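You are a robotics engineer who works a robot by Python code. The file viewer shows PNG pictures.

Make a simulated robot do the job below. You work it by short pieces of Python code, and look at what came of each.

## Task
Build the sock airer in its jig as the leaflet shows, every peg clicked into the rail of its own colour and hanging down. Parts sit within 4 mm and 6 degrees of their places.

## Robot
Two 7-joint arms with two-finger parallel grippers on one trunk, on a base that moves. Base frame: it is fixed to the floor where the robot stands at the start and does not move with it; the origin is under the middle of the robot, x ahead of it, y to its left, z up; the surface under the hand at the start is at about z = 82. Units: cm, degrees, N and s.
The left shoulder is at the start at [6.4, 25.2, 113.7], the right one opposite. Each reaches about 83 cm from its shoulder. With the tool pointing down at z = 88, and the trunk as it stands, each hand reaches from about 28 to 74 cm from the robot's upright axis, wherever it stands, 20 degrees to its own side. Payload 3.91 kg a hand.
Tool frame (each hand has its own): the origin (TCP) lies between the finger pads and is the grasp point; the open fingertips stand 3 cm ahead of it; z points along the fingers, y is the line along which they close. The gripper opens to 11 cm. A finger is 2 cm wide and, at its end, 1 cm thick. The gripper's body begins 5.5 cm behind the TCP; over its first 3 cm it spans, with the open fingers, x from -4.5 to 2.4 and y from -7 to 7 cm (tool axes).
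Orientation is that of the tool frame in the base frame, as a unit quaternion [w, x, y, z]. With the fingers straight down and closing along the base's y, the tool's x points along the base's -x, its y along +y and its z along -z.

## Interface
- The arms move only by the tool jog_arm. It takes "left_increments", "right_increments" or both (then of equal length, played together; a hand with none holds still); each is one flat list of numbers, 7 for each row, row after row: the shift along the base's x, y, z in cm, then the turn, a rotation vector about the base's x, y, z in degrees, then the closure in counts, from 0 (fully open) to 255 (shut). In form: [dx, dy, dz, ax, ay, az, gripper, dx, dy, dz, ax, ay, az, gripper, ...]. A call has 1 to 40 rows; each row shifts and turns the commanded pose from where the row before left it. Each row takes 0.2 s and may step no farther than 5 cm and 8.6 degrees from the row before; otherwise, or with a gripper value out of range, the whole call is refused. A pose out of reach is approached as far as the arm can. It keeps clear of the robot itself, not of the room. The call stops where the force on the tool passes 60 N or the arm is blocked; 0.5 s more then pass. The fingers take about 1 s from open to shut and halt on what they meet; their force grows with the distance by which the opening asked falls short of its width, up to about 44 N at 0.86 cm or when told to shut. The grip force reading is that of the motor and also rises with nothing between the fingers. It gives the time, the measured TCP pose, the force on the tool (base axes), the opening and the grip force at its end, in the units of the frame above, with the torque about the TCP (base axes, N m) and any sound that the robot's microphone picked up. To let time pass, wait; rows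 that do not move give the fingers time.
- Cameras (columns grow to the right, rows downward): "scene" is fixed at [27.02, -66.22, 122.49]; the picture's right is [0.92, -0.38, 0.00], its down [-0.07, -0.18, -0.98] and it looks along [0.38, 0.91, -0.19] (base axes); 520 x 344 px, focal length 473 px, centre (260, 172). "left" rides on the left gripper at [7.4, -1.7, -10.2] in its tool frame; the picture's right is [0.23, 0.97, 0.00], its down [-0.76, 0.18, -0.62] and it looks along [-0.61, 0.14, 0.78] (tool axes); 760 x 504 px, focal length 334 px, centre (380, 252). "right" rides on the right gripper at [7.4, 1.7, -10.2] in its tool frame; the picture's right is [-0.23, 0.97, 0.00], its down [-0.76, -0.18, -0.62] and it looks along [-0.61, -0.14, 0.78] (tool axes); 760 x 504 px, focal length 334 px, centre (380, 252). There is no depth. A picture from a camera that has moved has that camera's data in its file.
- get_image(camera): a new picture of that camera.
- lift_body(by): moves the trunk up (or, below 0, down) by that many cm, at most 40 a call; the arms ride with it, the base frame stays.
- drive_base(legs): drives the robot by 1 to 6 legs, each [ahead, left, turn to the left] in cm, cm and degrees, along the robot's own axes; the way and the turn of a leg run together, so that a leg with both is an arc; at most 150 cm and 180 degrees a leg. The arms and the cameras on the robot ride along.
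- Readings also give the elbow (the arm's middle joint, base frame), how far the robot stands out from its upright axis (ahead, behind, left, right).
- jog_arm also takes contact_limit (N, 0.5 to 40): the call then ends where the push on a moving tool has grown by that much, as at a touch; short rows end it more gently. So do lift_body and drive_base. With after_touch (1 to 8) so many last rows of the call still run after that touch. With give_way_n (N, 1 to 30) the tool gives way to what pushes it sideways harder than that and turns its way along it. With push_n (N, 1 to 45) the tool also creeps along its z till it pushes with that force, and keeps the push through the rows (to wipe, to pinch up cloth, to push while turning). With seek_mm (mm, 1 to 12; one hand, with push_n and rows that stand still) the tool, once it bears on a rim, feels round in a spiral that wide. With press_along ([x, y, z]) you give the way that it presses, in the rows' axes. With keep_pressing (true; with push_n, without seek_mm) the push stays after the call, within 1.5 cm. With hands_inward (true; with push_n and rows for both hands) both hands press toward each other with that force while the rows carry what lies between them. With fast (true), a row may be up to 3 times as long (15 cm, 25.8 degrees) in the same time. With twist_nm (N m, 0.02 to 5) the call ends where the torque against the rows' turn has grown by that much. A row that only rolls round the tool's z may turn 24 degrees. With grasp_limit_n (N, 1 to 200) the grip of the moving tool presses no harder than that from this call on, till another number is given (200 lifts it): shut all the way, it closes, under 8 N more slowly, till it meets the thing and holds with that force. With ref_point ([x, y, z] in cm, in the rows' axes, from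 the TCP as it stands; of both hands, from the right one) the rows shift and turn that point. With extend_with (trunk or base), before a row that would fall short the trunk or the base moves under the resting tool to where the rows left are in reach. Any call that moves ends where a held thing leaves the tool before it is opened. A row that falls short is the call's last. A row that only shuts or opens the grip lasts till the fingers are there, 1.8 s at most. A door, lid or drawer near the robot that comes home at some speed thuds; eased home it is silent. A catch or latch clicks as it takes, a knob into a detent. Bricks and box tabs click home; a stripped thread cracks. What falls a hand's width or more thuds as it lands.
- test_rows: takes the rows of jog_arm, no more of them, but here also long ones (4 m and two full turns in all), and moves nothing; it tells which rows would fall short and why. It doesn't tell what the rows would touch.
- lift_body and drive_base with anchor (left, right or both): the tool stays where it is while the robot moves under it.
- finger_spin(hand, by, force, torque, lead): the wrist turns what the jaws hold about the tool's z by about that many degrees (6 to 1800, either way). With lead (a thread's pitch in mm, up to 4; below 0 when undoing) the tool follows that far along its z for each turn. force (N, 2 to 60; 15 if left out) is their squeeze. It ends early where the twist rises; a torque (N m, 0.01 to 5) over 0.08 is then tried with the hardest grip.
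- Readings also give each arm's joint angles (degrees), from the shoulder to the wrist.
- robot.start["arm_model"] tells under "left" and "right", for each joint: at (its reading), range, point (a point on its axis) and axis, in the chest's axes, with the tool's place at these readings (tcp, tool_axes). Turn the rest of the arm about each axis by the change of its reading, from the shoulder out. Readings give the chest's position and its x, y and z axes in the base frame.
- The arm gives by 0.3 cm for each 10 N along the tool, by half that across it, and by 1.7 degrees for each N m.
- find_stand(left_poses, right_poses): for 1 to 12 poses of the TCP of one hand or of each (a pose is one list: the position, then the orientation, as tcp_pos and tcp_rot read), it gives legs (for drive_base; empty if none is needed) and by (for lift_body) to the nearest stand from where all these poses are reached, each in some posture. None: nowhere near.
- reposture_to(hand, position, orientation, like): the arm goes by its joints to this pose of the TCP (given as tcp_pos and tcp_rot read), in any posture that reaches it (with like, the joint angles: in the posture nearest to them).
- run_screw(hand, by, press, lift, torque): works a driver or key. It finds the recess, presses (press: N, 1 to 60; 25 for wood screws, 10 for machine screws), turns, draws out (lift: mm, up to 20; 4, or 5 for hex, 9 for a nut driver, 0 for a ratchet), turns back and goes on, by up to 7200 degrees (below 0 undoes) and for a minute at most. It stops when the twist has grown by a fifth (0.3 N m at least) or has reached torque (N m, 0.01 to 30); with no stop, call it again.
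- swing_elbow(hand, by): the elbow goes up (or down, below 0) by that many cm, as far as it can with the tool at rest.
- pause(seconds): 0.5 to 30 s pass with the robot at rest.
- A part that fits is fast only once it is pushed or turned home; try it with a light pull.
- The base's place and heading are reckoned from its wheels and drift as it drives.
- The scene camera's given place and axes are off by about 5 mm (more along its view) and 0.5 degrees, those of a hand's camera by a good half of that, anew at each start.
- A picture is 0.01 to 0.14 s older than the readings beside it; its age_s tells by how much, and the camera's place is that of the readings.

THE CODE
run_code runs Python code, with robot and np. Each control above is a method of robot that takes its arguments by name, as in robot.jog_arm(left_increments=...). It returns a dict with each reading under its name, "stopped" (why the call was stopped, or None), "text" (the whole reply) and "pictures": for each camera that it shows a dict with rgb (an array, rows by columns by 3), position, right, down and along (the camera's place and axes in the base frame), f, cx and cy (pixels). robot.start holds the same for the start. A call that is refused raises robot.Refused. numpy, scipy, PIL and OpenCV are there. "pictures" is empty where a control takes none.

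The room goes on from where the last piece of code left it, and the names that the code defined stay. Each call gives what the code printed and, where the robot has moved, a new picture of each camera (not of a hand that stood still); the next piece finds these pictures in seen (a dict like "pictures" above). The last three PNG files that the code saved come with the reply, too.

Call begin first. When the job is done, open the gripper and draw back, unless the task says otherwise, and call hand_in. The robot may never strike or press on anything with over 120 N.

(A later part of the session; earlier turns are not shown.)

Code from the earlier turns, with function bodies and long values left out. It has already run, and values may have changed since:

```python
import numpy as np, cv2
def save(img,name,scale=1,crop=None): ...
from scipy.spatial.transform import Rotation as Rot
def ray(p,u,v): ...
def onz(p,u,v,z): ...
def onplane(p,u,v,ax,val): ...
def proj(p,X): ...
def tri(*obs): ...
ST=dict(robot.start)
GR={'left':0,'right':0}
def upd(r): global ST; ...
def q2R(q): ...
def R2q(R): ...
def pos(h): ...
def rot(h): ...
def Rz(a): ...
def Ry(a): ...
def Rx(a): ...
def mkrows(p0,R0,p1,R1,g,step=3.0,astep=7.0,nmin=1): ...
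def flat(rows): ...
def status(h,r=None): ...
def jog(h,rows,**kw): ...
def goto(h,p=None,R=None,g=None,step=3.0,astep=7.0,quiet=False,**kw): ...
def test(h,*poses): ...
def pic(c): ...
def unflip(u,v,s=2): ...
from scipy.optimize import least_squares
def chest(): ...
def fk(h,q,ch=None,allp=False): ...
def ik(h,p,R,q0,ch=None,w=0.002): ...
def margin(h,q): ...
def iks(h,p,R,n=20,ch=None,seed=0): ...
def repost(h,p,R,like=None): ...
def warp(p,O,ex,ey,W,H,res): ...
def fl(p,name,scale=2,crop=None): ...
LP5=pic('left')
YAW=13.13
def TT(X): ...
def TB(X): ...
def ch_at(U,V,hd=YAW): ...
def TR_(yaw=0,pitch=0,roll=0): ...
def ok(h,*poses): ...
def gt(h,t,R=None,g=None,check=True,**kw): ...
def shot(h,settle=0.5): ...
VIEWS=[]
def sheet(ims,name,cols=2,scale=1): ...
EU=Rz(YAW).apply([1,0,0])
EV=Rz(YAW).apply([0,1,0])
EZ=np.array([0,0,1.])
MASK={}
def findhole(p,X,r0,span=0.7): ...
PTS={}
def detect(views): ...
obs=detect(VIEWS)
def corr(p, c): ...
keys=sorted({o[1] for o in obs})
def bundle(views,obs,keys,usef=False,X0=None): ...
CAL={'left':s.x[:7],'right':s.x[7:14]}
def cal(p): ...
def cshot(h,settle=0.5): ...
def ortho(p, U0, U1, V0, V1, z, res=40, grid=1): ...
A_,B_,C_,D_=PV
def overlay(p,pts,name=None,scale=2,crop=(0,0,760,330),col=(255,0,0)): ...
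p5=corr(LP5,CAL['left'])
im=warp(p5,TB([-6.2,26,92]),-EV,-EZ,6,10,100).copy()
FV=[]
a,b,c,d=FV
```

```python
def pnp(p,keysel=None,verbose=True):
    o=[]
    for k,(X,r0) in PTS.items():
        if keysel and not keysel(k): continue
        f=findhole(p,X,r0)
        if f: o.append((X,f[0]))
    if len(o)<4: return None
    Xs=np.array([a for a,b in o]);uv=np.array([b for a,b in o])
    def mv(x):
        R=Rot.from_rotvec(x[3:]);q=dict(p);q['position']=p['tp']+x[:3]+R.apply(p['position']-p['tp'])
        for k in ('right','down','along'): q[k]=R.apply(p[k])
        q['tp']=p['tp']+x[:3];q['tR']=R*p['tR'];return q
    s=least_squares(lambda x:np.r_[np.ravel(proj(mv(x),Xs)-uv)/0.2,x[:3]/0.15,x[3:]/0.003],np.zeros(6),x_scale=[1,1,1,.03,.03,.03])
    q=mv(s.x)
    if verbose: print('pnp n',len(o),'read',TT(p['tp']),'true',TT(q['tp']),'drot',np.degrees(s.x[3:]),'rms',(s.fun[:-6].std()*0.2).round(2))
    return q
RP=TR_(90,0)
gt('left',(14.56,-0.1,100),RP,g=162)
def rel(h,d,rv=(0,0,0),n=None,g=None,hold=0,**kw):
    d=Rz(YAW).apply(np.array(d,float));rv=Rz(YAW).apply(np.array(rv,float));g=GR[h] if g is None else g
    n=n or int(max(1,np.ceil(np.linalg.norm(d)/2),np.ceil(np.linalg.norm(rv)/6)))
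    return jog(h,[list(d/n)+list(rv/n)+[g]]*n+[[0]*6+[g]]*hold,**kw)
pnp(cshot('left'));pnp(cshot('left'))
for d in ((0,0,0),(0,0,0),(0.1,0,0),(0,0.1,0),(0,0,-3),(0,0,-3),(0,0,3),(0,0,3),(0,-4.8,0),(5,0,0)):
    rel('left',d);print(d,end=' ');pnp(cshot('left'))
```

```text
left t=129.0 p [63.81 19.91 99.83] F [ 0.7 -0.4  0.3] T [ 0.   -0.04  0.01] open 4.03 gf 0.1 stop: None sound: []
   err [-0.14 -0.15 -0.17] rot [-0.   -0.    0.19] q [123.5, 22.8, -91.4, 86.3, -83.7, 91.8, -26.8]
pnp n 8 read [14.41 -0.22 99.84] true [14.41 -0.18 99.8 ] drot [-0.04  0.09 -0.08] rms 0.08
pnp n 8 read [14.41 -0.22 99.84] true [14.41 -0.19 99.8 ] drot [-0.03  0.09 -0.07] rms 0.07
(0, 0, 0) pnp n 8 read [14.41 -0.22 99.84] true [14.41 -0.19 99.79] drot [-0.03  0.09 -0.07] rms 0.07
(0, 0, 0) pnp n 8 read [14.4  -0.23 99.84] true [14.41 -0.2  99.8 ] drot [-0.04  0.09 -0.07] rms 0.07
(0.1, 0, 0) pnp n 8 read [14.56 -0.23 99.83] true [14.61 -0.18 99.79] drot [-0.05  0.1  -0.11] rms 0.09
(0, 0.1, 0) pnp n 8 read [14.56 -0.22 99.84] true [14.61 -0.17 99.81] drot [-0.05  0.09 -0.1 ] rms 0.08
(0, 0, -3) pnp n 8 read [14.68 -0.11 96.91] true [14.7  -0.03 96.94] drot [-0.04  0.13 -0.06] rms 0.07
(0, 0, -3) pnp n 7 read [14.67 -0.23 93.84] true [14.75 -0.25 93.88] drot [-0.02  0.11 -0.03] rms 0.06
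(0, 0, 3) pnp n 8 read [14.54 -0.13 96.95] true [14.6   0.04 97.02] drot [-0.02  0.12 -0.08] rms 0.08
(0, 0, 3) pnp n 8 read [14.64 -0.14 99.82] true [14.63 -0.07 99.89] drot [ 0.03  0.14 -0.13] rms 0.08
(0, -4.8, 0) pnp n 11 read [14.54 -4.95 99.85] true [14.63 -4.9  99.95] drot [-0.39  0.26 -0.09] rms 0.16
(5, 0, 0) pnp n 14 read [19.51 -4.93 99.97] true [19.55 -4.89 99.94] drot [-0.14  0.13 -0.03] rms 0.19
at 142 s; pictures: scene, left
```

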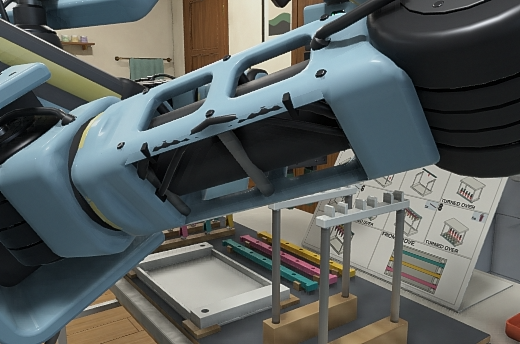

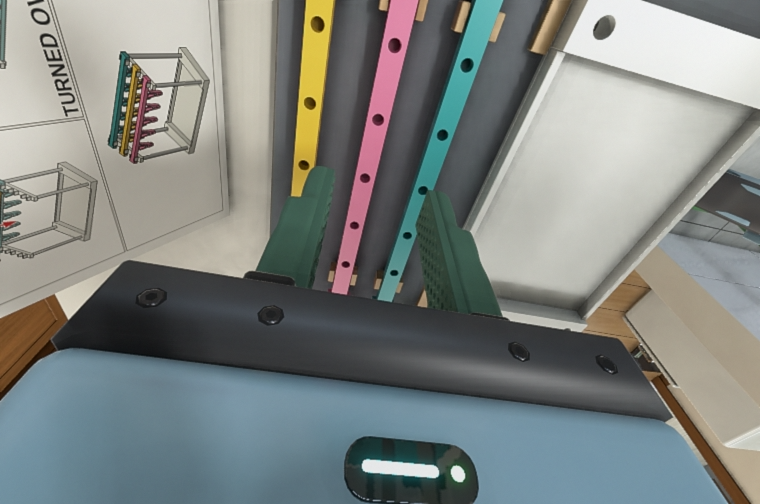

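```python
def pegpos(s,k): return np.array([-5.5+6.515*k,23.32+7.53*s,90.5])
PROF=[(0.36,0),(0.62,-1.1),(0.72,-2.4),(1.13,-5.0)]
def pegwire(c,R=None):
    # c: top centre in base frame; R: axes (columns u,v,z)
    R=np.array([EU,EV,EZ]).T if R is None else R
    L=[]
    for su in (-0.6,0.6):
        L.append(np.array([c+R@[su,w,z] for w,z in [(-w,z) for w,z in PROF[::-1]]+PROF]))
    for w,z in (PROF[0],PROF[-1]):
        for sv in (-1,1): L.append(np.array([c+R@[-0.6,sv*w,z],c+R@[0.6,sv*w,z]]))
    return L
t=pegpos(0,3)
gt('left',(t[0],t[1],100),RP,g=162,quiet=True)
gt('left',(t[0],t[1],94.5),RP)
p=cshot('left')
overlay(p,pegwire(TB(t)),'a.png',6,(290,80,470,260))
```

```text
left t=145.0 p [58.15 42.67 94.47] F [-0.4  0.   0.5] T [-0.01 -0.02  0.  ] open 4.03 gf 0.1 stop: None sound: []
   err [ 0.02 -0.08 -0.03] rot [-0.   -0.    0.11] q [119.6, 53.5, -94.2, 93.6, -88.4, 88.1, -50.2]
at 145 s; pictures: scene, left, a.png
```

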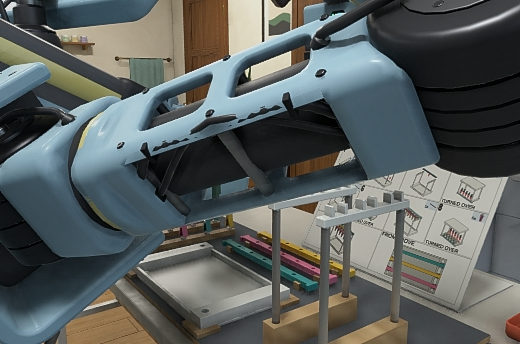

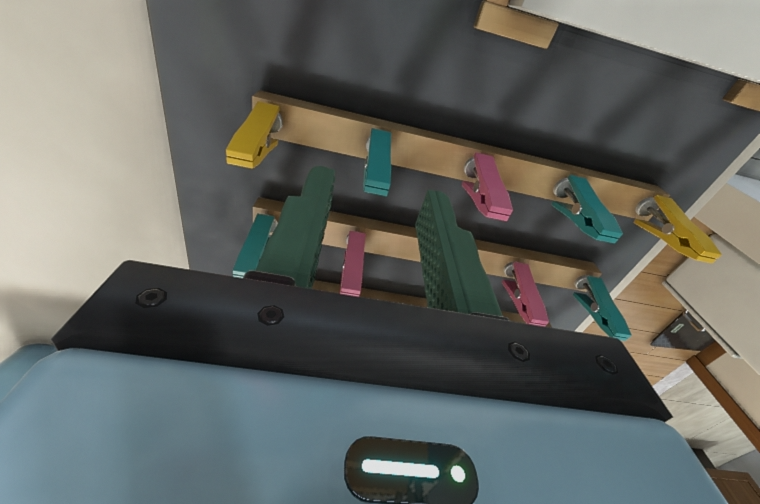

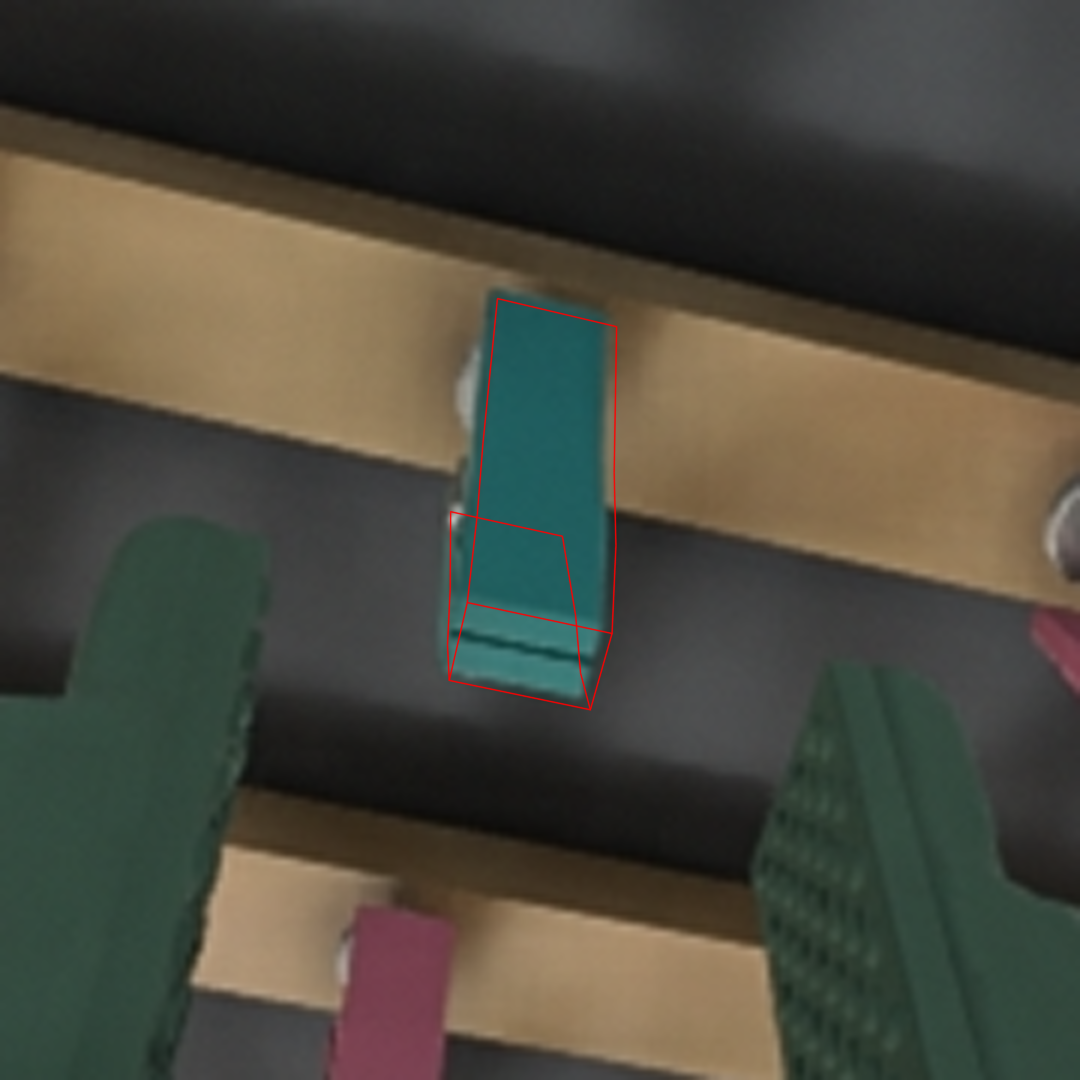

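```python
r=rel('left',(0.03,0.0,-5),n=5,contact_limit=6);status('left');print(TT(pos('left')))
r=rel('left',(0,0,0),n=1,g=255,hold=3,grasp_limit_n=35);status('left');print(TT(pos('left')))
pg=cshot('left');tp_grasp=pos('left')
r=rel('left',(0,0,2.5),n=5,contact_limit=15);status('left');print(r['text'])
p=cshot('left')
a=overlay(pg,pegwire(TB(t)),None,4,(290,100,470,290));b=overlay(p,pegwire(TB(t)+pos('left')-tp_grasp),None,4,(290,100,470,290))
sheet([a,b],'a.png')
```

```text
left t=147.9 p [58.19 42.81 89.63] F [-0.6 -0.3 -0.7] T [-0.03  0.02  0.02] open 4.03 gf 0.0 stop: None sound: []
[14.12 23.36 89.63]
left t=149.6 p [58.21 42.81 89.62] F [ 0.4 -0.4 -0.5] T [ 0.   -0.01  0.01] open 1.11 gf 33.7 stop: None sound: []
[14.14 23.36 89.62]
left t=151.6 p [58.07 42.72 92.07] F [1.1 0.6 0.2] T [-0.02  0.01 -0.03] open 1.11 gf 33.8 stop: None sound: []
time: 151.6
left_tcp_pos: [58.07, 42.72, 92.07]
left_tcp_rot: [0.0, 0.784, -0.621, 0.0]
left_wrist_force: [1.1, 0.6, 0.2]
left_torque: [-0.02, 0.01, -0.03]
left_opening: 1.11
left_grip_force: 33.8
left_joint angles: [116.5, 53.4, -94.1, 93.5, -90.4, 85.8, -50.2]
left_elbow: [29.52, 54.13, 113.39]
right_tcp_pos: [56.79, -22.49, 120.16]
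right_tcp_rot: [0.043, -0.112, 0.993, 0.004]
right_wrist_force: [-0.1, -0.2, -0.5]
right_torque: [0.04, 0.02, -0.03]
right_opening: 10.99
right_grip_force: 0.1
right_joint angles: [147.5, 61.6, -77.7, 115.7, -61.7, 115.0, -117.6]
right_elbow: [46.86, -48.36, 123.43]
left joints allow a turn about the tool's z of: [120.0, -220.0]
trunk travel left (down, up): [-40.0, 11.4]
robot x, y, heading: [13.52, -1.77, 13.7]
stands out: [59.6, 29.1, 57.1, 60.2]
chest position: [17.78, -0.63, 114.63]
chest axes: [[0.8678, 0.2088, -0.451], [-0.2339, 0.9723, 0.0], [0.4385, 0.1055, 0.8925]]
at 152 s; pictures: scene, left, a.png
```

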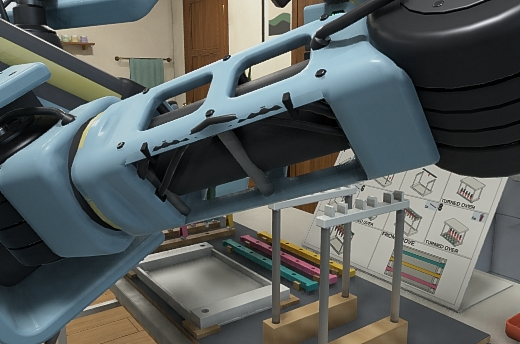

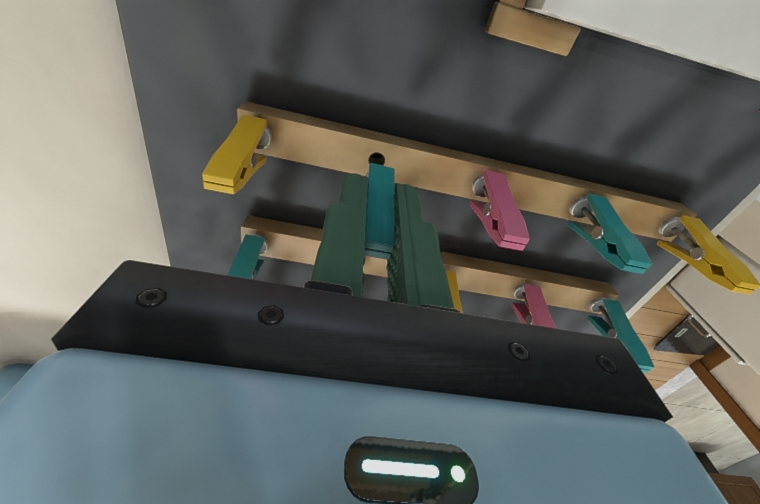

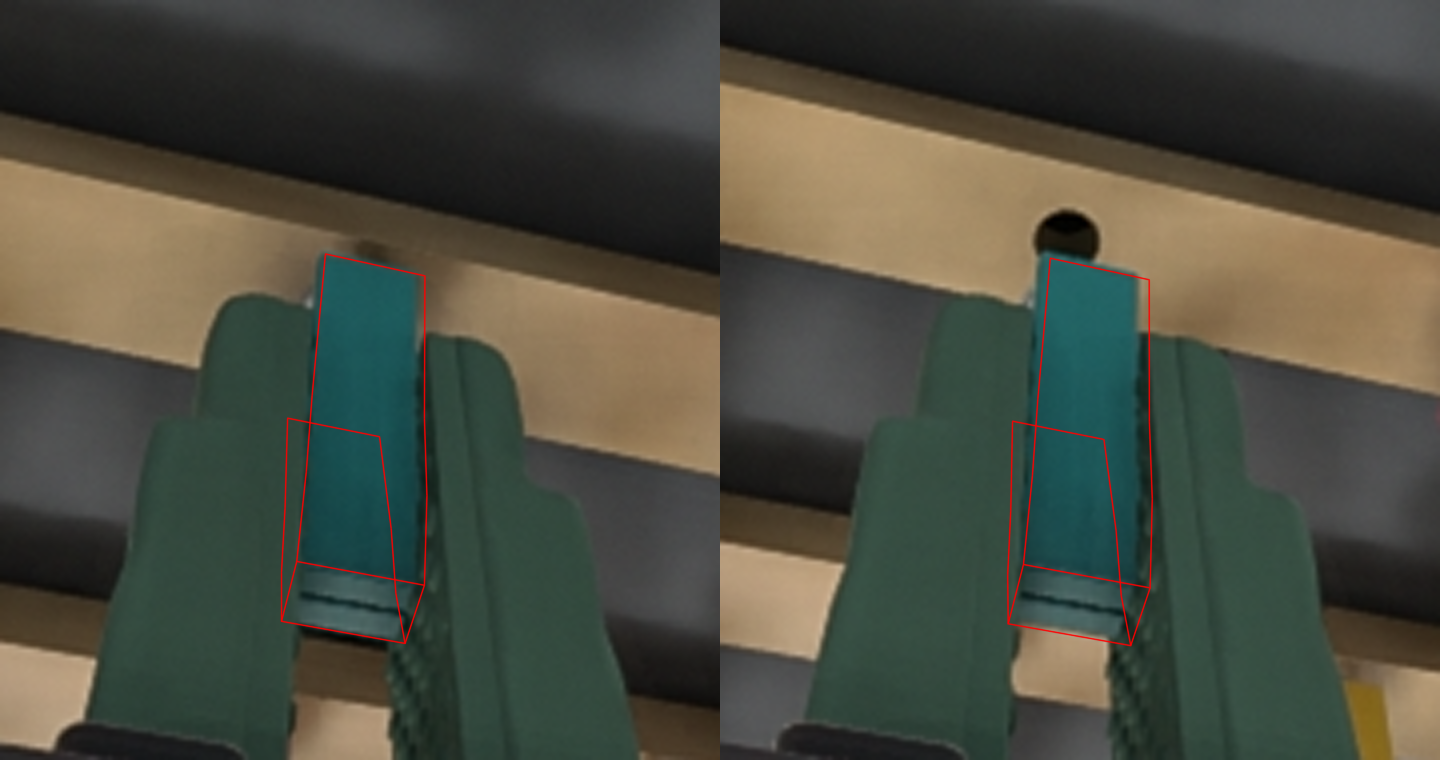

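```python
def colmask(im,col):
    im=im.astype(np.float32);r,g,b=im[...,0],im[...,1],im[...,2];s=r+g+b+1
    if col=='teal': return ((g+b)/2-r)/s - 0.6*np.abs(g-b)/s
    if col=='yellow': return ((r+g)/2-b)/s
    if col=='pink': return (r-g)/s+ (b-g)/s
def inhand(p,col,zg=89.6,show=None):
    # handle end plane in the tool frame
    zt=zg-85.5;R=p['tR'].as_matrix();res=100
    O_=p['tp']+R@[2.0,-1.2,zt]
    im=warp(p,O_,R[:,1],-R[:,0],2.4,2.0,res)
    m=cv2.GaussianBlur(colmask(im,col),(0,0),2)
    prof=m[:,90:150].mean(1);gr=np.gradient(prof)[40:140];gr=np.clip(gr-0.5*gr.max(),0,None)
    ye=40+(gr*np.arange(100)).sum()/gr.sum();xe=2.0-ye/res
    row=m[int(ye)+8:int(ye)+28].mean(0);g2=np.gradient(row)
    a=np.clip(g2[20:110]-0.5*g2[20:110].max(),0,None);b=np.clip(-g2[130:220]-0.5*(-g2[130:220]).max(),0,None)
    y0=(20+(a*np.arange(90)).sum()/a.sum())/res-1.2;y1=(130+(b*np.arange(90)).sum()/b.sum())/res-1.2
    if show:
        im=im.copy();cv2.line(im,(0,int(ye)),(239,int(ye)),(255,0,0),1)
        for y in (y0,y1): cv2.line(im,(int((y+1.2)*res),0),(int((y+1.2)*res),199),(255,0,0),1)
        save(im,show,3)
    return xe-1.13,(y0+y1)/2,y1-y0
print('in hand',inhand(p,'teal',show='a.png'))
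plift=p
rel('left',(0,0,7.5))
hole=TT(PTS[('r',0,2)][0])
gt('left',(hole[0],hole[1],99.5),RP,quiet=True)
gt('left',(hole[0],hole[1],93.0),RP)
p=cshot('left');q=pnp(p)
print('in hand',inhand(p,'teal',show='b.png'))
for z in (84.4,84.7,85.0): print(z,TT(onz(plift,376.5,159.5,z)))
```

```text
in hand (np.float64(0.14104969388025657), np.float64(-0.032285211315569384), np.float64(1.1504300624603059))
left t=156.4 p [64.24 19.95 92.92] F [ 0.5  0.3 -0.7] T [ 0.02  0.04 -0.03] open 1.11 gf 33.4 stop: None sound: []
   err [ 0.28 -0.11 -0.08] rot [ 0.14  0.18 -0.47] q [117.0, 22.7, -94.3, 86.2, -89.2, 86.1, -27.4]
pnp n 7 read [14.8  -0.27 92.97] true [14.69 -0.27 92.98] drot [-0.13  0.13 -0.04] rms 0.09
in hand (np.float64(0.4605491464354319), np.float64(-0.10204822758144938), np.float64(1.0756810196610216))
84.4 [14.06 23.34 84.4 ]
84.7 [14.08 23.22 84.7 ]
85.0 [14.11 23.09 85.  ]
at 157 s; pictures: scene, left, a.png, b.png
```

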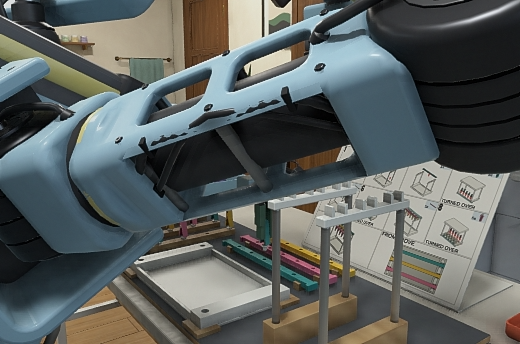

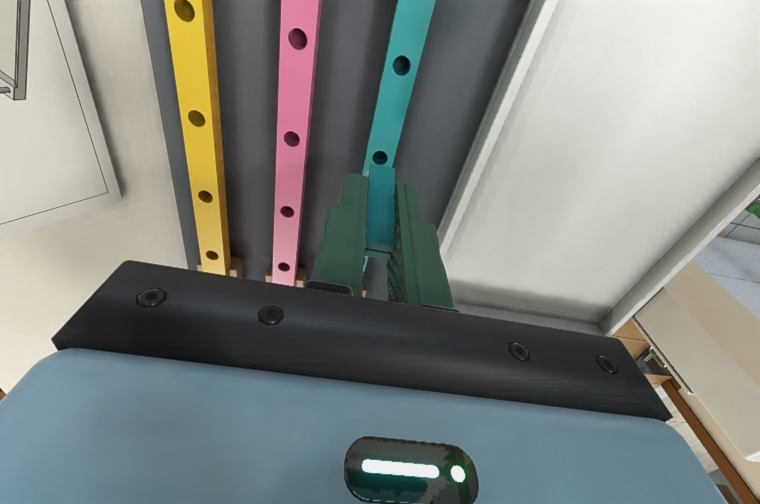

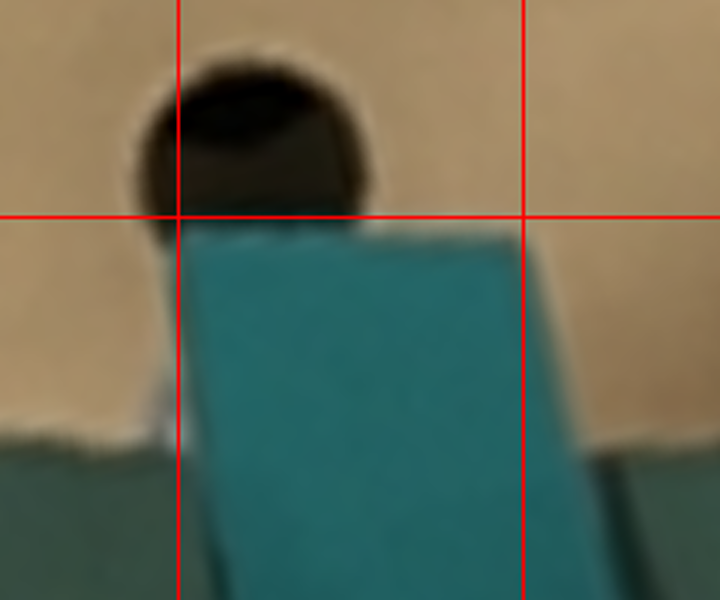

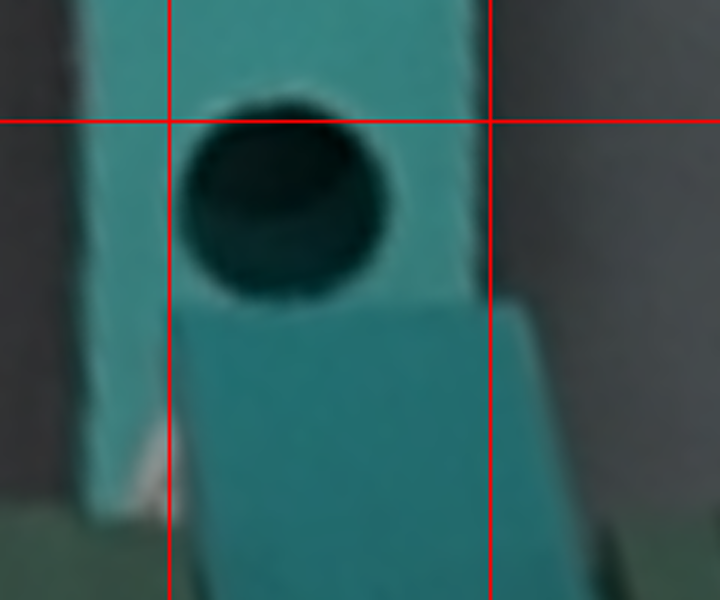

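```python
for x in (pg,plift,p): print(x['tR'].inv().apply(x['position']-x['tp']),x['tR'].inv().apply(x['along']))
sheet([x['rgb'][150:270,340:420] for x in (pg,plift,p)],'a.png',cols=3,scale=6)
```

```text
[  7.58  -1.59 -10.62] [-0.61  0.14  0.78]
[  7.65  -1.66 -10.68] [-0.61  0.14  0.78]
[  7.37  -1.7  -10.67] [-0.61  0.14  0.78]
at 157 s; pictures: a.png
```

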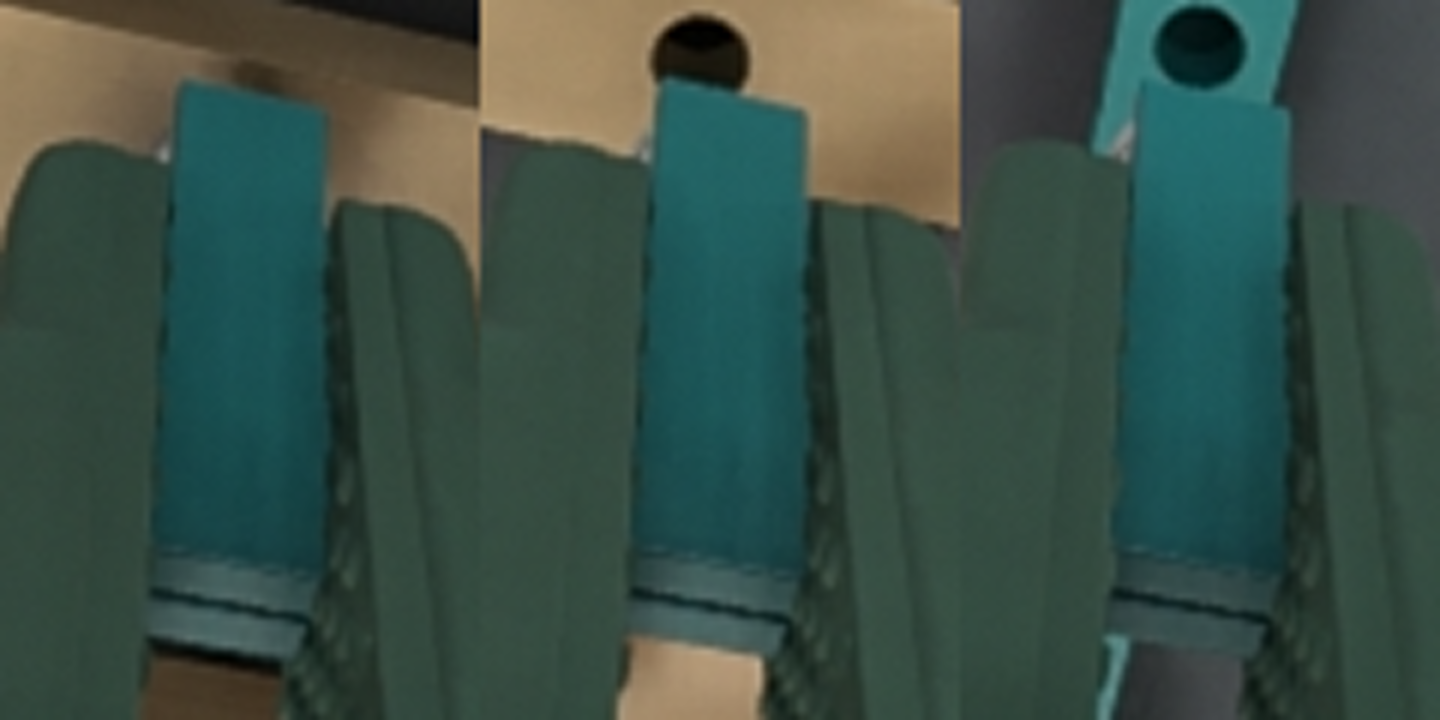

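```python
np.set_printoptions(precision=3)
MNT={}
for h in ('left','right'):
    vs=[v for v in VIEWS if v['h']==h]
    P=np.array([v['tR'].inv().apply(v['position']-v['tp']) for v in vs]);print(P.mean(0),P.std(0))
    Rs=Rot.from_matrix([v['tR'].inv().as_matrix()@np.array([v['right'],v['down'],v['along']]).T for v in vs]);Rm=Rs.mean()
    print(Rm.as_matrix().T,(Rs*Rm.inv()).as_rotvec(degrees=True).std(0))
    MNT[h]=(P.mean(0),Rm)
print(VIEWS[7]['position'],VIEWS[7]['along'],VIEWS[7]['tp'])
def fromtcp(v,w=1.0):
    P,Rm=MNT[v['h']];q=dict(v);q['position']=w*(v['tp']+v['tR'].apply(P))+(1-w)*np.array(v['position'])
    R1=v['tR']*Rm;R0=Rot.from_matrix(np.array([v['right'],v['down'],v['along']]).T)
    R=Rot.from_rotvec((R1*R0.inv()).as_rotvec()*w)*R0
    q['right'],q['down'],q['along']=R.as_matrix().T;return q
for w in (0,0.5,1):
    s=bundle([fromtcp(v,w) for v in VIEWS],obs,keys,False);res=s.fun[:2*len(obs)].reshape(-1,2)
    print(w,'rms px',res.std(0),'L',s.x[:3],np.degrees(s.x[3:6]),'R',s.x[7:10],np.degrees(s.x[10:13]))
np.set_printoptions(precision=2)
```

```text
[  7.378  -1.724 -10.289] [0.066 0.099 0.109]
[[ 0.227  0.974  0.   ]
 [-0.761  0.178 -0.624]
 [-0.607  0.141  0.782]] [0.061 0.034 0.057]
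[  7.389   1.742 -10.313] [0.092 0.1   0.074]
[[-0.227  0.974  0.   ]
 [-0.762 -0.178 -0.623]
 [-0.607 -0.142  0.782]] [0.093 0.04  0.117]
[ 67.1   11.23 114.02] [-0.276  0.559 -0.782] [ 63.77  17.95 103.9 ]
0 rms px [0.585 0.434] L [ 0.082  0.103 -0.408] [-0.007  0.049  0.122] R [-0.092  0.568 -0.259] [ 0.49  -0.285  0.157]
0.5 rms px [0.345 0.466] L [ 0.034  0.274 -0.513] [ 0.095  0.193 -0.022] R [-0.397  0.587 -0.377] [0.388 0.243 0.117]
1 rms px [0.611 0.63 ] L [ 0.033  0.479 -0.596] [ 0.25   0.287 -0.282] R [-0.671  0.571 -0.515] [ 0.204  0.784 -0.041]
at 157 s; pictures: none, as the robot has not moved
```

```python
MNT['left']=(np.array([7.39,-1.72,-10.25]),MNT['left'][1]);MNT['right']=(np.array([7.39,1.72,-10.25]),MNT['right'][1])
def avg(v):
    q=fromtcp(v,0.5);P,Rm=MNT[v['h']]
    q['tR']=Rot.from_matrix(np.array([q['right'],q['down'],q['along']]).T)*Rm.inv();q['tp']=q['position']-q['tR'].apply(P);return q
def mvview(p,x):
    R=Rot.from_rotvec(x[3:]);q=dict(p);q['position']=p['tp']+x[:3]+R.apply(p['position']-p['tp'])
    for k in ('right','down','along'): q[k]=R.apply(p[k])
    q['tp']=p['tp']+x[:3];q['tR']=R*p['tR'];return q
AV=[avg(v) for v in VIEWS];nv=len(AV);nk=len(keys)
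ov=np.array([o[0] for o in obs]);okk=np.array([keys.index(o[1]) for o in obs]);ouv=np.array([o[2] for o in obs])
def f(x):
    cams={'left':np.r_[x[:6],0],'right':np.r_[x[6:12],0]};X=x[12:12+3*nk].reshape(-1,3);D=x[12+3*nk:].reshape(-1,6)
    r=np.zeros((len(obs),2))
    for i,v in enumerate(AV):
        m=ov==i;r[m]=proj(mvview(corr(v,cams[v['h']]),D[i]),X[okk[m]])-ouv[m]
    return np.r_[r.ravel()/0.15,x[[0,1,2,6,7,8]]/0.25,x[[3,4,5,9,10,11]]/0.005,D[:,:3].ravel()/0.05,D[:,3:].ravel()/0.0008]
s=least_squares(f,np.r_[np.zeros(12),np.ravel([PTS[k][0] for k in keys]),np.zeros(6*nv)],x_scale='jac',loss='soft_l1',f_scale=2)
print('rms',s.fun[:2*len(obs)].std()*0.15,'L',s.x[:3],np.degrees(s.x[3:6]),'R',s.x[6:9],np.degrees(s.x[9:12]))
X=s.x[12:12+3*nk].reshape(-1,3)
for k,x in zip(keys,X): print(k,TT(x))
CAL={'left':np.r_[s.x[:6],0],'right':np.r_[s.x[6:12],0]}
for k,x in zip(keys,X): PTS[k]=(x.copy(),PTS[k][1])
def cal(p): return corr(avg(p),CAL[p['h']])
p=cshot('left');q=pnp(p)
print(inhand(p,'teal',show='a.png'))
```

```text
rms 0.04915163067260204 L [ 0.05  0.03 -0.19] [0.12 0.15 0.01] R [-0.24  0.17 -0.1 ] [0.14 0.02 0.13]
('r', 0, 0) [14.61 -9.7  85.03]
('r', 0, 1) [14.6  -4.89 85.04]
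('r', 0, 2) [14.58 -0.09 85.04]
('r', 0, 3) [14.57  4.73 85.05]
('r', 0, 4) [14.56  9.53 85.04]
('r', 1, 0) [19.61 -9.68 85.04]
('r', 1, 1) [19.6  -4.87 85.04]
('r', 1, 2) [19.59 -0.07 85.04]
('r', 1, 3) [19.58  4.74 85.03]
('r', 1, 4) [19.57  9.54 85.03]
('r', 2, 0) [24.62 -9.67 85.04]
('r', 2, 1) [24.6  -4.87 85.04]
('r', 2, 2) [24.59 -0.06 85.04]
('r', 2, 3) [24.58  4.75 85.04]
('r', 2, 4) [24.58  9.56 85.02]
('t', 0, 0) [ -7.11 -13.65  85.62]
('t', 0, 1) [-7.17 13.39 85.62]
('t', 1, 0) [  7.31 -13.62  85.64]
('t', 1, 1) [ 7.24 13.42 85.63]
pnp n 7 read [14.78 -0.13 92.99] true [14.71 -0.09 93.  ] drot [-0.04 -0.03  0.04] rms 0.03
(np.float64(0.06511628959551707), np.float64(-0.18773793045737153), np.float64(1.519251185294917))
at 157 s; pictures: scene, a.png
```

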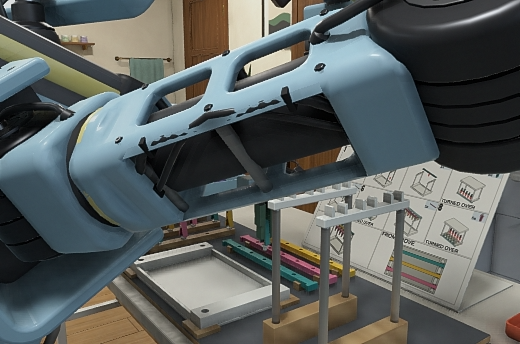

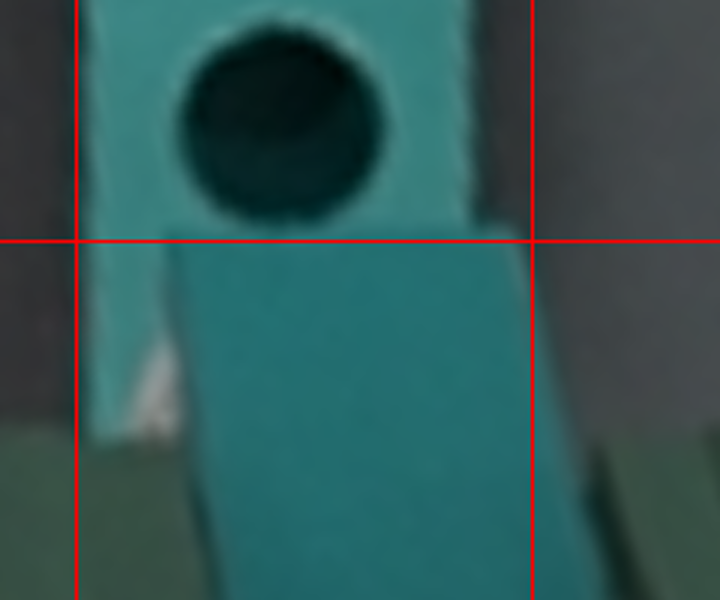

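```python
def align(h,target,off,tol=0.05,n=4,keysel=None):
    # off: stud in tool frame; target: table U,V
    for i in range(n):
        q=pnp(cshot(h),keysel,verbose=False)
        S=TT(q['tp']+q['tR'].apply(off));e=np.array(target[:2])-S[:2]
        print('  align',S,'err',e)
        if np.abs(e).max()<tol: break
        if i<n-1: rel(h,(e[0],e[1],0),n=2)
    return q,e
off=np.array([0.03,-0.058,5.8])
hole=TT(PTS[('r',0,2)][0])
rel('left',(-0.19,0.03,-0.9),n=3)
q,e=align('left',hole,off)
for i in range(9):
    r=rel('left',(0,0,-0.25),n=2,contact_limit=4,hold=0)
    print(TT(pos('left')),ST['left_wrist_force'],r['stopped'])
    if r['stopped'] or ST['left_wrist_force'][2]>4: break
print(r['text'])
```

```text
align [14.64 -0.07 86.29] err [-0.05 -0.02]
  align [14.57 -0.16 86.33] err [0.01 0.07]
  align [14.57 -0.16 86.33] err [0.01 0.07]
  align [14.56  0.   86.29] err [ 0.03 -0.09]
[14.73 -0.17 91.9 ] [0.0, 0.6, 0.2] None
[14.63 -0.05 91.59] [0.5, -0.1, 0.7] None
[14.6  0.1 91.3] [0.5, 0.4, 0.1] None
[14.67 -0.11 91.06] [-0.2, 0.5, 0.1] None
[14.6  -0.13 90.88] [-0.7, 0.5, 1.2] None
[14.66 -0.13 90.79] [-0.9, -0.2, 3.7] None
[14.56 -0.16 90.6 ] [0.6, 0.8, 6.4] None
time: 166.8
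left_tcp_pos: [63.97, 20.0, 90.6]
left_tcp_rot: [-0.001, 0.781, -0.625, -0.001]
left_wrist_force: [0.6, 0.8, 6.4]
left_torque: [0.01, 0.03, 0.03]
left_opening: 1.11
left_grip_force: 33.7
left_joint angles: [114.9, 22.7, -95.2, 86.2, -91.1, 84.2, -27.2]
left_elbow: [42.15, 41.5, 112.88]
right_tcp_pos: [56.87, -22.5, 120.13]
right_tcp_rot: [0.043, -0.112, 0.993, 0.004]
right_wrist_force: [-0.2, 0.0, -0.8]
right_torque: [0.0, -0.03, 0.0]
right_opening: 10.99
right_grip_force: 0.1
right_joint angles: [146.9, 61.8, -78.0, 116.0, -62.1, 114.6, -117.7]
right_elbow: [46.9, -48.34, 123.69]
left joints allow a turn about the tool's z of: [140.0, -200.0]
trunk travel left (down, up): [-40.0, 11.4]
robot x, y, heading: [13.52, -1.77, 13.7]
stands out: [60.0, 29.0, 42.1, 60.3]
chest position: [17.66, -0.66, 114.95]
chest axes: [[0.8703, 0.2094, -0.4457], [-0.2339, 0.9723, 0.0], [0.4334, 0.1043, 0.8952]]
at 167 s; pictures: scene, left
```

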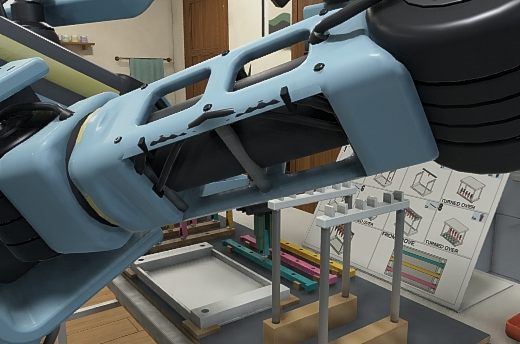

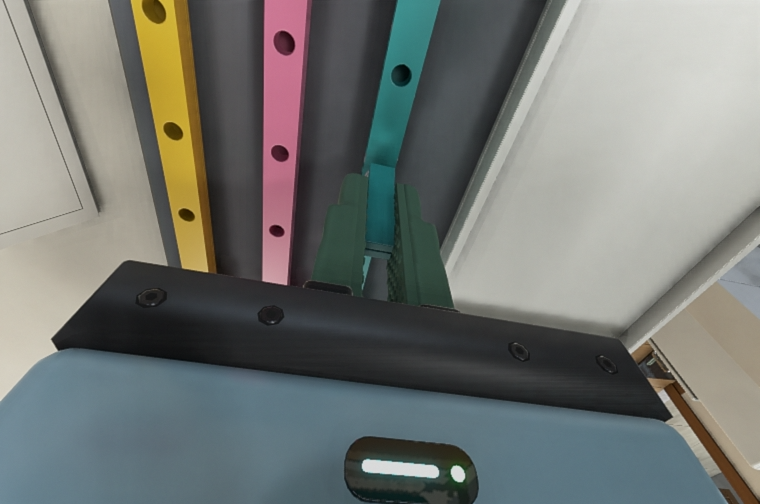

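```python
KNOWN=('time','left_','right_','trunk','robot x','stands','chest','left joints','right joints')
def extra(r): return [l for l in r['text'].split('\n') if not l.startswith(KNOWN)]
for i in range(8):
    r=rel('left',(0,0,-0.15),n=2,hold=2)
    print(TT(pos('left')),ST['left_wrist_force'],r['stopped'],extra(r))
    if r['stopped'] or ST['left_wrist_force'][2]>22: break
q=pnp(cshot('left'))
```

```text
[14.58 -0.13 90.58] [-0.1, 0.2, 6.7] None []
[14.71 -0.08 90.36] [0.7, 0.9, 6.6] None []
[14.64 -0.27 90.2 ] [-0.6, 0.7, 5.9] None ['heard: snap']
[14.72 -0.16 90.2 ] [0.1, 0.0, 7.6] None []
[14.72 -0.16 90.2 ] [-0.4, 0.2, 10.0] None []
[14.71 -0.17 90.19] [-0.7, 0.8, 14.4] None []
[14.72 -0.17 90.19] [-2.1, 1.0, 16.7] None []
[14.72 -0.18 90.19] [-1.5, 1.8, 17.9] None []
pnp n 5 read [14.58 -0.18 90.23] true [14.54 -0.1  90.24] drot [ 0.01 -0.06  0.18] rms 0.46
at 175 s; pictures: scene, left
```

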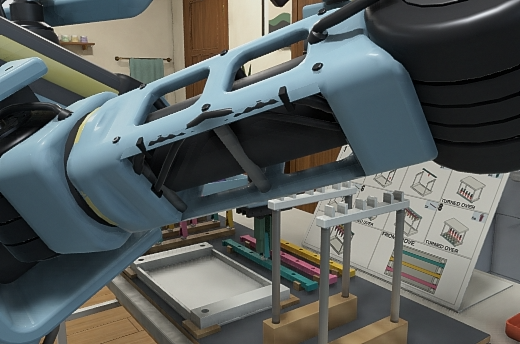

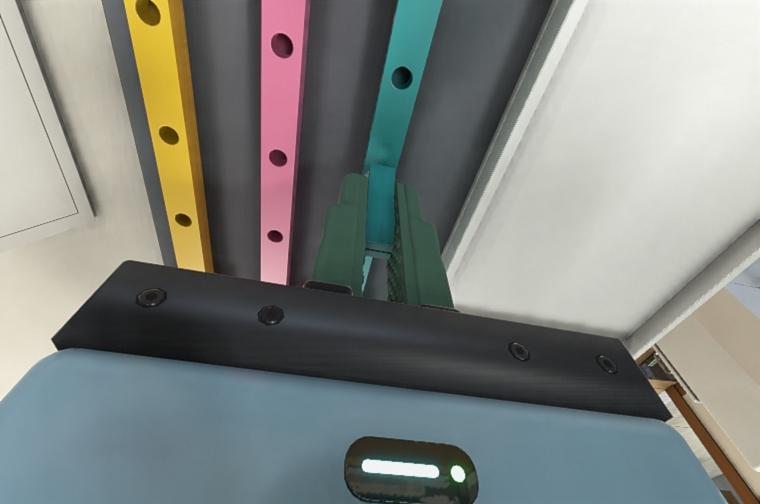

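```python
r=rel('left',(0,0,0.6),n=3,hold=2);print(TT(pos('left')),ST['left_wrist_force'],extra(r))
r=rel('left',(0,0,0),n=1,g=185,hold=3);print(ST['left_opening'])
r=rel('left',(0,0,9),n=6)
p=cshot('left');q=pnp(p)
for k in [k for k in keys if k[0]=='r']:
    f_=findhole(q,*PTS[k])
    if f_: print(k,TT(f_[2])-TT(PTS[k][0]))
gt('left',(4,2,100),TR_(10,25))
p2=cshot('left');fl(p2,'a.png',3,(150,0,600,300))
```

```text
[14.74 -0.18 90.19] [-0.4, 1.3, 6.0] []
3.0
pnp n 7 read [14.61 -0.03 98.92] true [14.5   0.   98.88] drot [-0.1  -0.25  0.18] rms 0.3
('r', 0, 1) [0.02 0.04 0.  ]
('r', 0, 3) [-0.    0.02  0.  ]
('r', 0, 4) [-0.02  0.02  0.  ]
('r', 1, 1) [ 0.   -0.03  0.  ]
('r', 1, 2) [-0.01 -0.02  0.  ]
('r', 1, 3) [-0.03 -0.02  0.  ]
('r', 2, 2) [ 0. -0.  0.]
left t=182.6 p [53.12 19.61 99.83] F [ 0.6 -0.8 -0.9] T [-0.01  0.01 -0.02] open 3.0 gf 0.0 stop: None sound: []
   err [-0.07 -0.1  -0.17] rot [-0.07  0.23 -0.09] q [128.6, 32.9, -97.3, 128.3, -106.1, 89.5, -74.7]
at 183 s; pictures: scene, left, a.png
```

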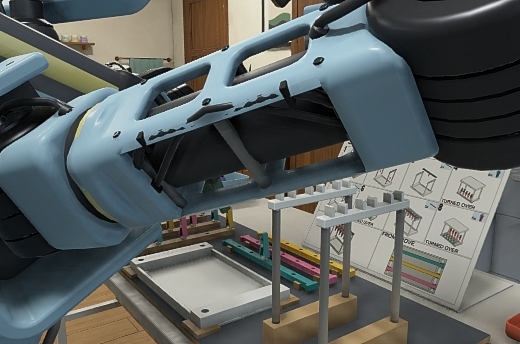

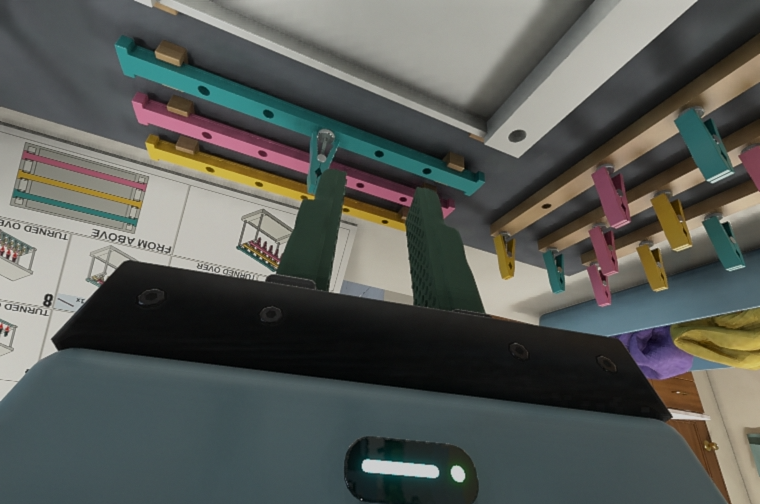

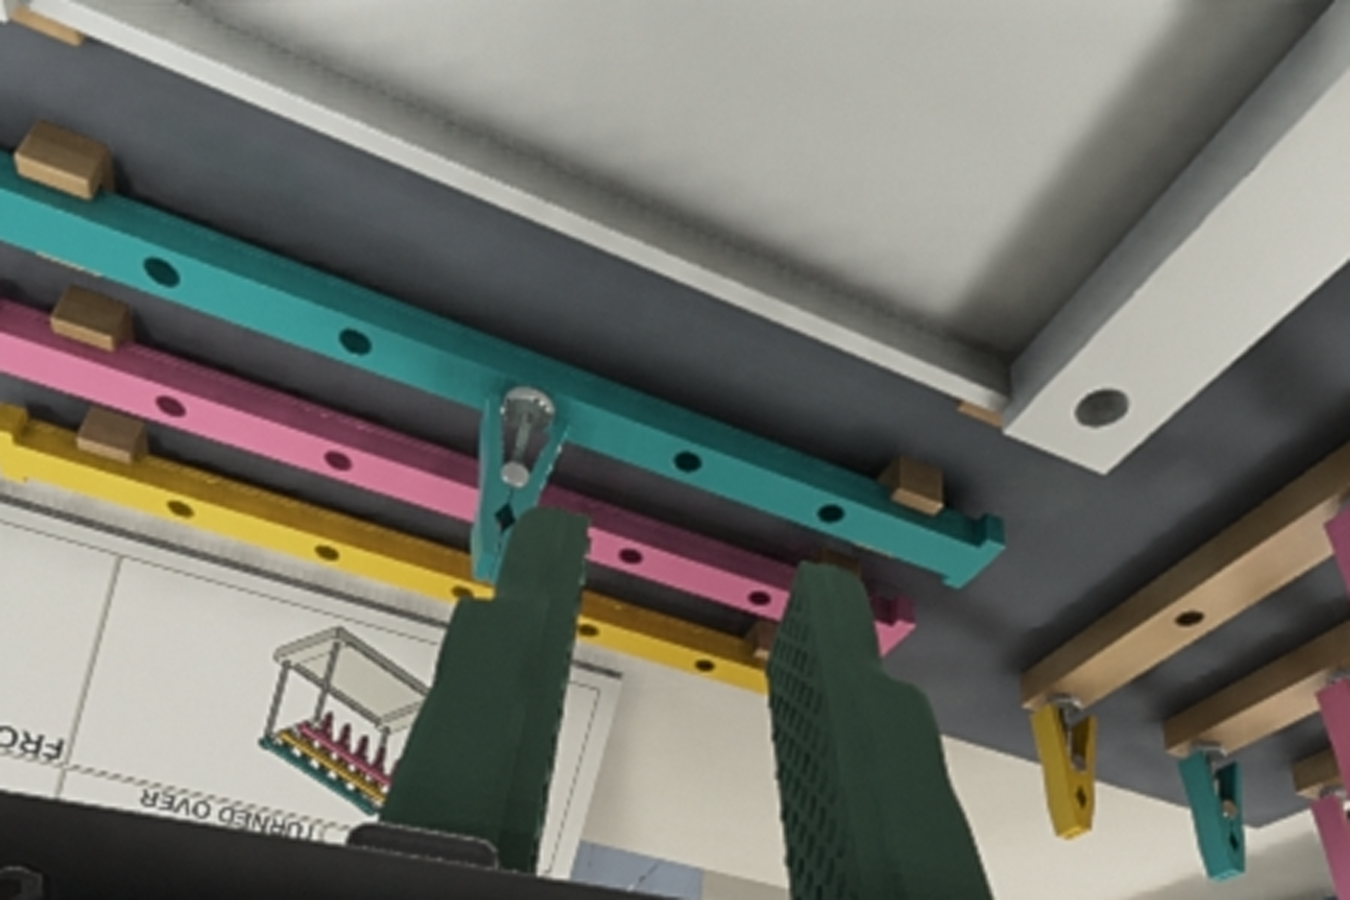

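```python
def colmask(im,col):
    im=im.astype(np.float32);r,g,b=im[...,0],im[...,1],im[...,2];s=r+g+b+120
    if col=='teal': return ((g+b)/2-r)/s - 0.6*np.abs(g-b)/s
    if col=='yellow': return ((r+g)/2-b)/s
    if col=='pink': return (r-g)/s+ (b-g)/s
def inhand(p,col,zt):
    R=p['tR'].as_matrix();res=100
    O_=p['tp']+R@[2.0,-1.2,zt]
    im=warp(p,O_,R[:,1],-R[:,0],2.4,2.0,res)
    m=cv2.GaussianBlur(colmask(im,col),(0,0),2)
    prof=m[:,90:150].mean(1);gr=np.gradient(prof)[40:140];gr=np.clip(gr-0.5*gr.max(),0,None)
    ye=40+(gr*np.arange(100)).sum()/gr.sum();xe=2.0-ye/res
    row=m[int(ye)+8:int(ye)+28].mean(0);g2=np.gradient(row)
    a=np.clip(g2[20:110]-0.5*g2[20:110].max(),0,None);b=np.clip(-g2[130:220]-0.5*(-g2[130:220]).max(),0,None)
    y0=(20+(a*np.arange(90)).sum()/a.sum())/res-1.2;y1=(130+(b*np.arange(90)).sum()/b.sum())/res-1.2
    im=im.copy();cv2.line(im,(0,int(ye)),(239,int(ye)),(255,0,0),1)
    for y in (y0,y1): cv2.line(im,(int((y+1.2)*res),0),(int((y+1.2)*res),199),(255,0,0),1)
    return xe-1.13,(y0+y1)/2,y1-y0,im
def pegpos(s,k): return np.array([-5.47+6.51*k,23.30+7.5*s,90.3])
def fix(h,t,R,tol=0.12,n=2):
    for i in range(n):
        e=np.array(t)-TT(pos(h));er=Rz(-YAW).apply((R*rot(h).inv()).as_rotvec(degrees=True))
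        if np.abs(e).max()<tol and np.abs(er).max()<0.35: break
        rel(h,e,er,n=2)
LOG=[]
def pickpeg(s,k,col):
    t=pegpos(s,k)
    assert TT(pos('left'))[2]>98
    gt('left',(t[0],t[1],99.5),RP,g=165,quiet=True)
    gt('left',(t[0],t[1],94.5),RP,quiet=True);fix('left',(t[0],t[1],94.5),RP)
    ph=cshot('left')
    x,y,w,im0=inhand(ph,col,TT(ph['tp'])[2]-85.3)
    S=TT(ph['tp']+ph['tR'].apply([x,y+0.055,TT(ph['tp'])[2]-85.3]))
    print('hover: peg at',S,'grid',t,'w',round(w,2))
    assert np.abs(S[:2]-t[:2]).max()<0.3
    d=np.r_[(S[:2]+t[:2])/2,89.55]-TT(ph['tp'])
    r=rel('left',d,n=5,contact_limit=6); assert not r['stopped'],r['text']
    r=rel('left',(0,0,0),n=1,g=255,hold=3,grasp_limit_n=35)
    pg=cshot('left');zg=TT(pg['tp'])[2]
    print('grasp',TT(pg['tp']),'open',ST['left_opening'],'F',ST['left_wrist_force'])
    assert 0.95<ST['left_opening']<1.3
    r=rel('left',(0,0,2),n=4,contact_limit=12); assert not r['stopped'],r['text']
    r=rel('left',(0,0,8),n=4)
    p=cshot('left');x,y,w,im=inhand(p,col,zg-85.3);print('in hand x %.2f y %.2f w %.2f'%(x,y,w))
    LOG.extend([im0,im])
    assert abs(x)<0.35 and 1.0<w<1.35
    return dict(zg=zg,off=np.array([x,-0.055,zg-83.75]),col=col)
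def putpeg(pk,i,j):
    X,r0=PTS[('r',i,j)];hole=TT(X);zg=pk['zg'];zs=zg+0.6;off=pk['off']
    t=np.array([hole[0]+off[1],hole[1]+off[0],99.6])
    gt('left',t,RP,quiet=True)
    t[2]=zs+3.3
    gt('left',t,RP,quiet=True);fix('left',t,RP)
    for it in range(3):
        p=cshot('left');p['h']='free';f_=findhole(p,X,r0);assert f_,'hole not seen'
        S=p['tp']+p['tR'].apply(off);e=(TT(f_[2])-TT(S))[:2]
        print('hole seen',TT(f_[2]),'stud',TT(S),'err',e)
        if np.abs(e).max()<0.12: break
        rel('left',(e[0],e[1],0),n=2);e=np.zeros(2)
    LOG.append(cv2.resize(p['rgb'][120:220,320:440],(240,200)))
    r=rel('left',(e[0],e[1],zs+1.0-TT(p['tp'])[2]),n=4,contact_limit=5); assert not r['stopped'],r['text']
    return press(zs)
def press(zs):
    snap=False
    for it in range(12):
        r=rel('left',(0,0,-0.2),n=2,hold=1);F=ST['left_wrist_force'];ex=extra(r)
        print('   z %.2f'%(TT(pos('left'))[2]-zs),F,ex)
        snap|=any('snap' in l for l in ex)
        if F[2]>11.5 or r['stopped']: break
    return snap
def release():
    F=ST['left_wrist_force'][2]
    rel('left',(0,0,max(0,(F-3)*0.04)),n=2)
    rel('left',(0,0,0),n=1,g=185,hold=3)
    r=rel('left',(0,0,4),n=4,contact_limit=6); assert not r['stopped'],r['text']
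    rel('left',(0,0,99.6-TT(pos('left'))[2]),n=3)
MASK['free']=np.zeros((504,760),np.uint8)
gt('left',(4,10,101),RP,quiet=True)
pk=pickpeg(0,1,'teal')
okk_=putpeg(pk,0,4);print('snap',okk_)
sheet(LOG,'a.png',cols=3,scale=2)
```

```text
hover: peg at [ 1.06 23.22 85.3 ] grid [ 1.04 23.3  90.3 ] w 1.18
grasp [ 0.96 23.27 89.46] open 1.11 F [-0.2, -0.4, -0.3]
in hand x 0.01 y -0.02 w 1.20
hole seen [14.65  9.51 85.04] stud [14.6   9.61 87.61] err [ 0.05 -0.1 ]
   z 0.98 [0.7, 0.0, -1.1] []
   z 0.71 [0.1, -0.8, 0.7] []
   z 0.58 [-0.1, 0.3, 2.4] []
   z 0.53 [0.8, 0.8, 4.9] []
   z 0.41 [-1.0, 0.6, 6.9] []
   z 0.25 [-0.7, 1.5, 8.0] []
   z -0.05 [-0.1, 0.2, 6.0] ['heard: snap']
   z -0.08 [-0.4, 1.1, 8.8] []
   z -0.09 [-1.8, 1.1, 13.0] []
snap True
at 209 s; pictures: scene, left, a.png
```

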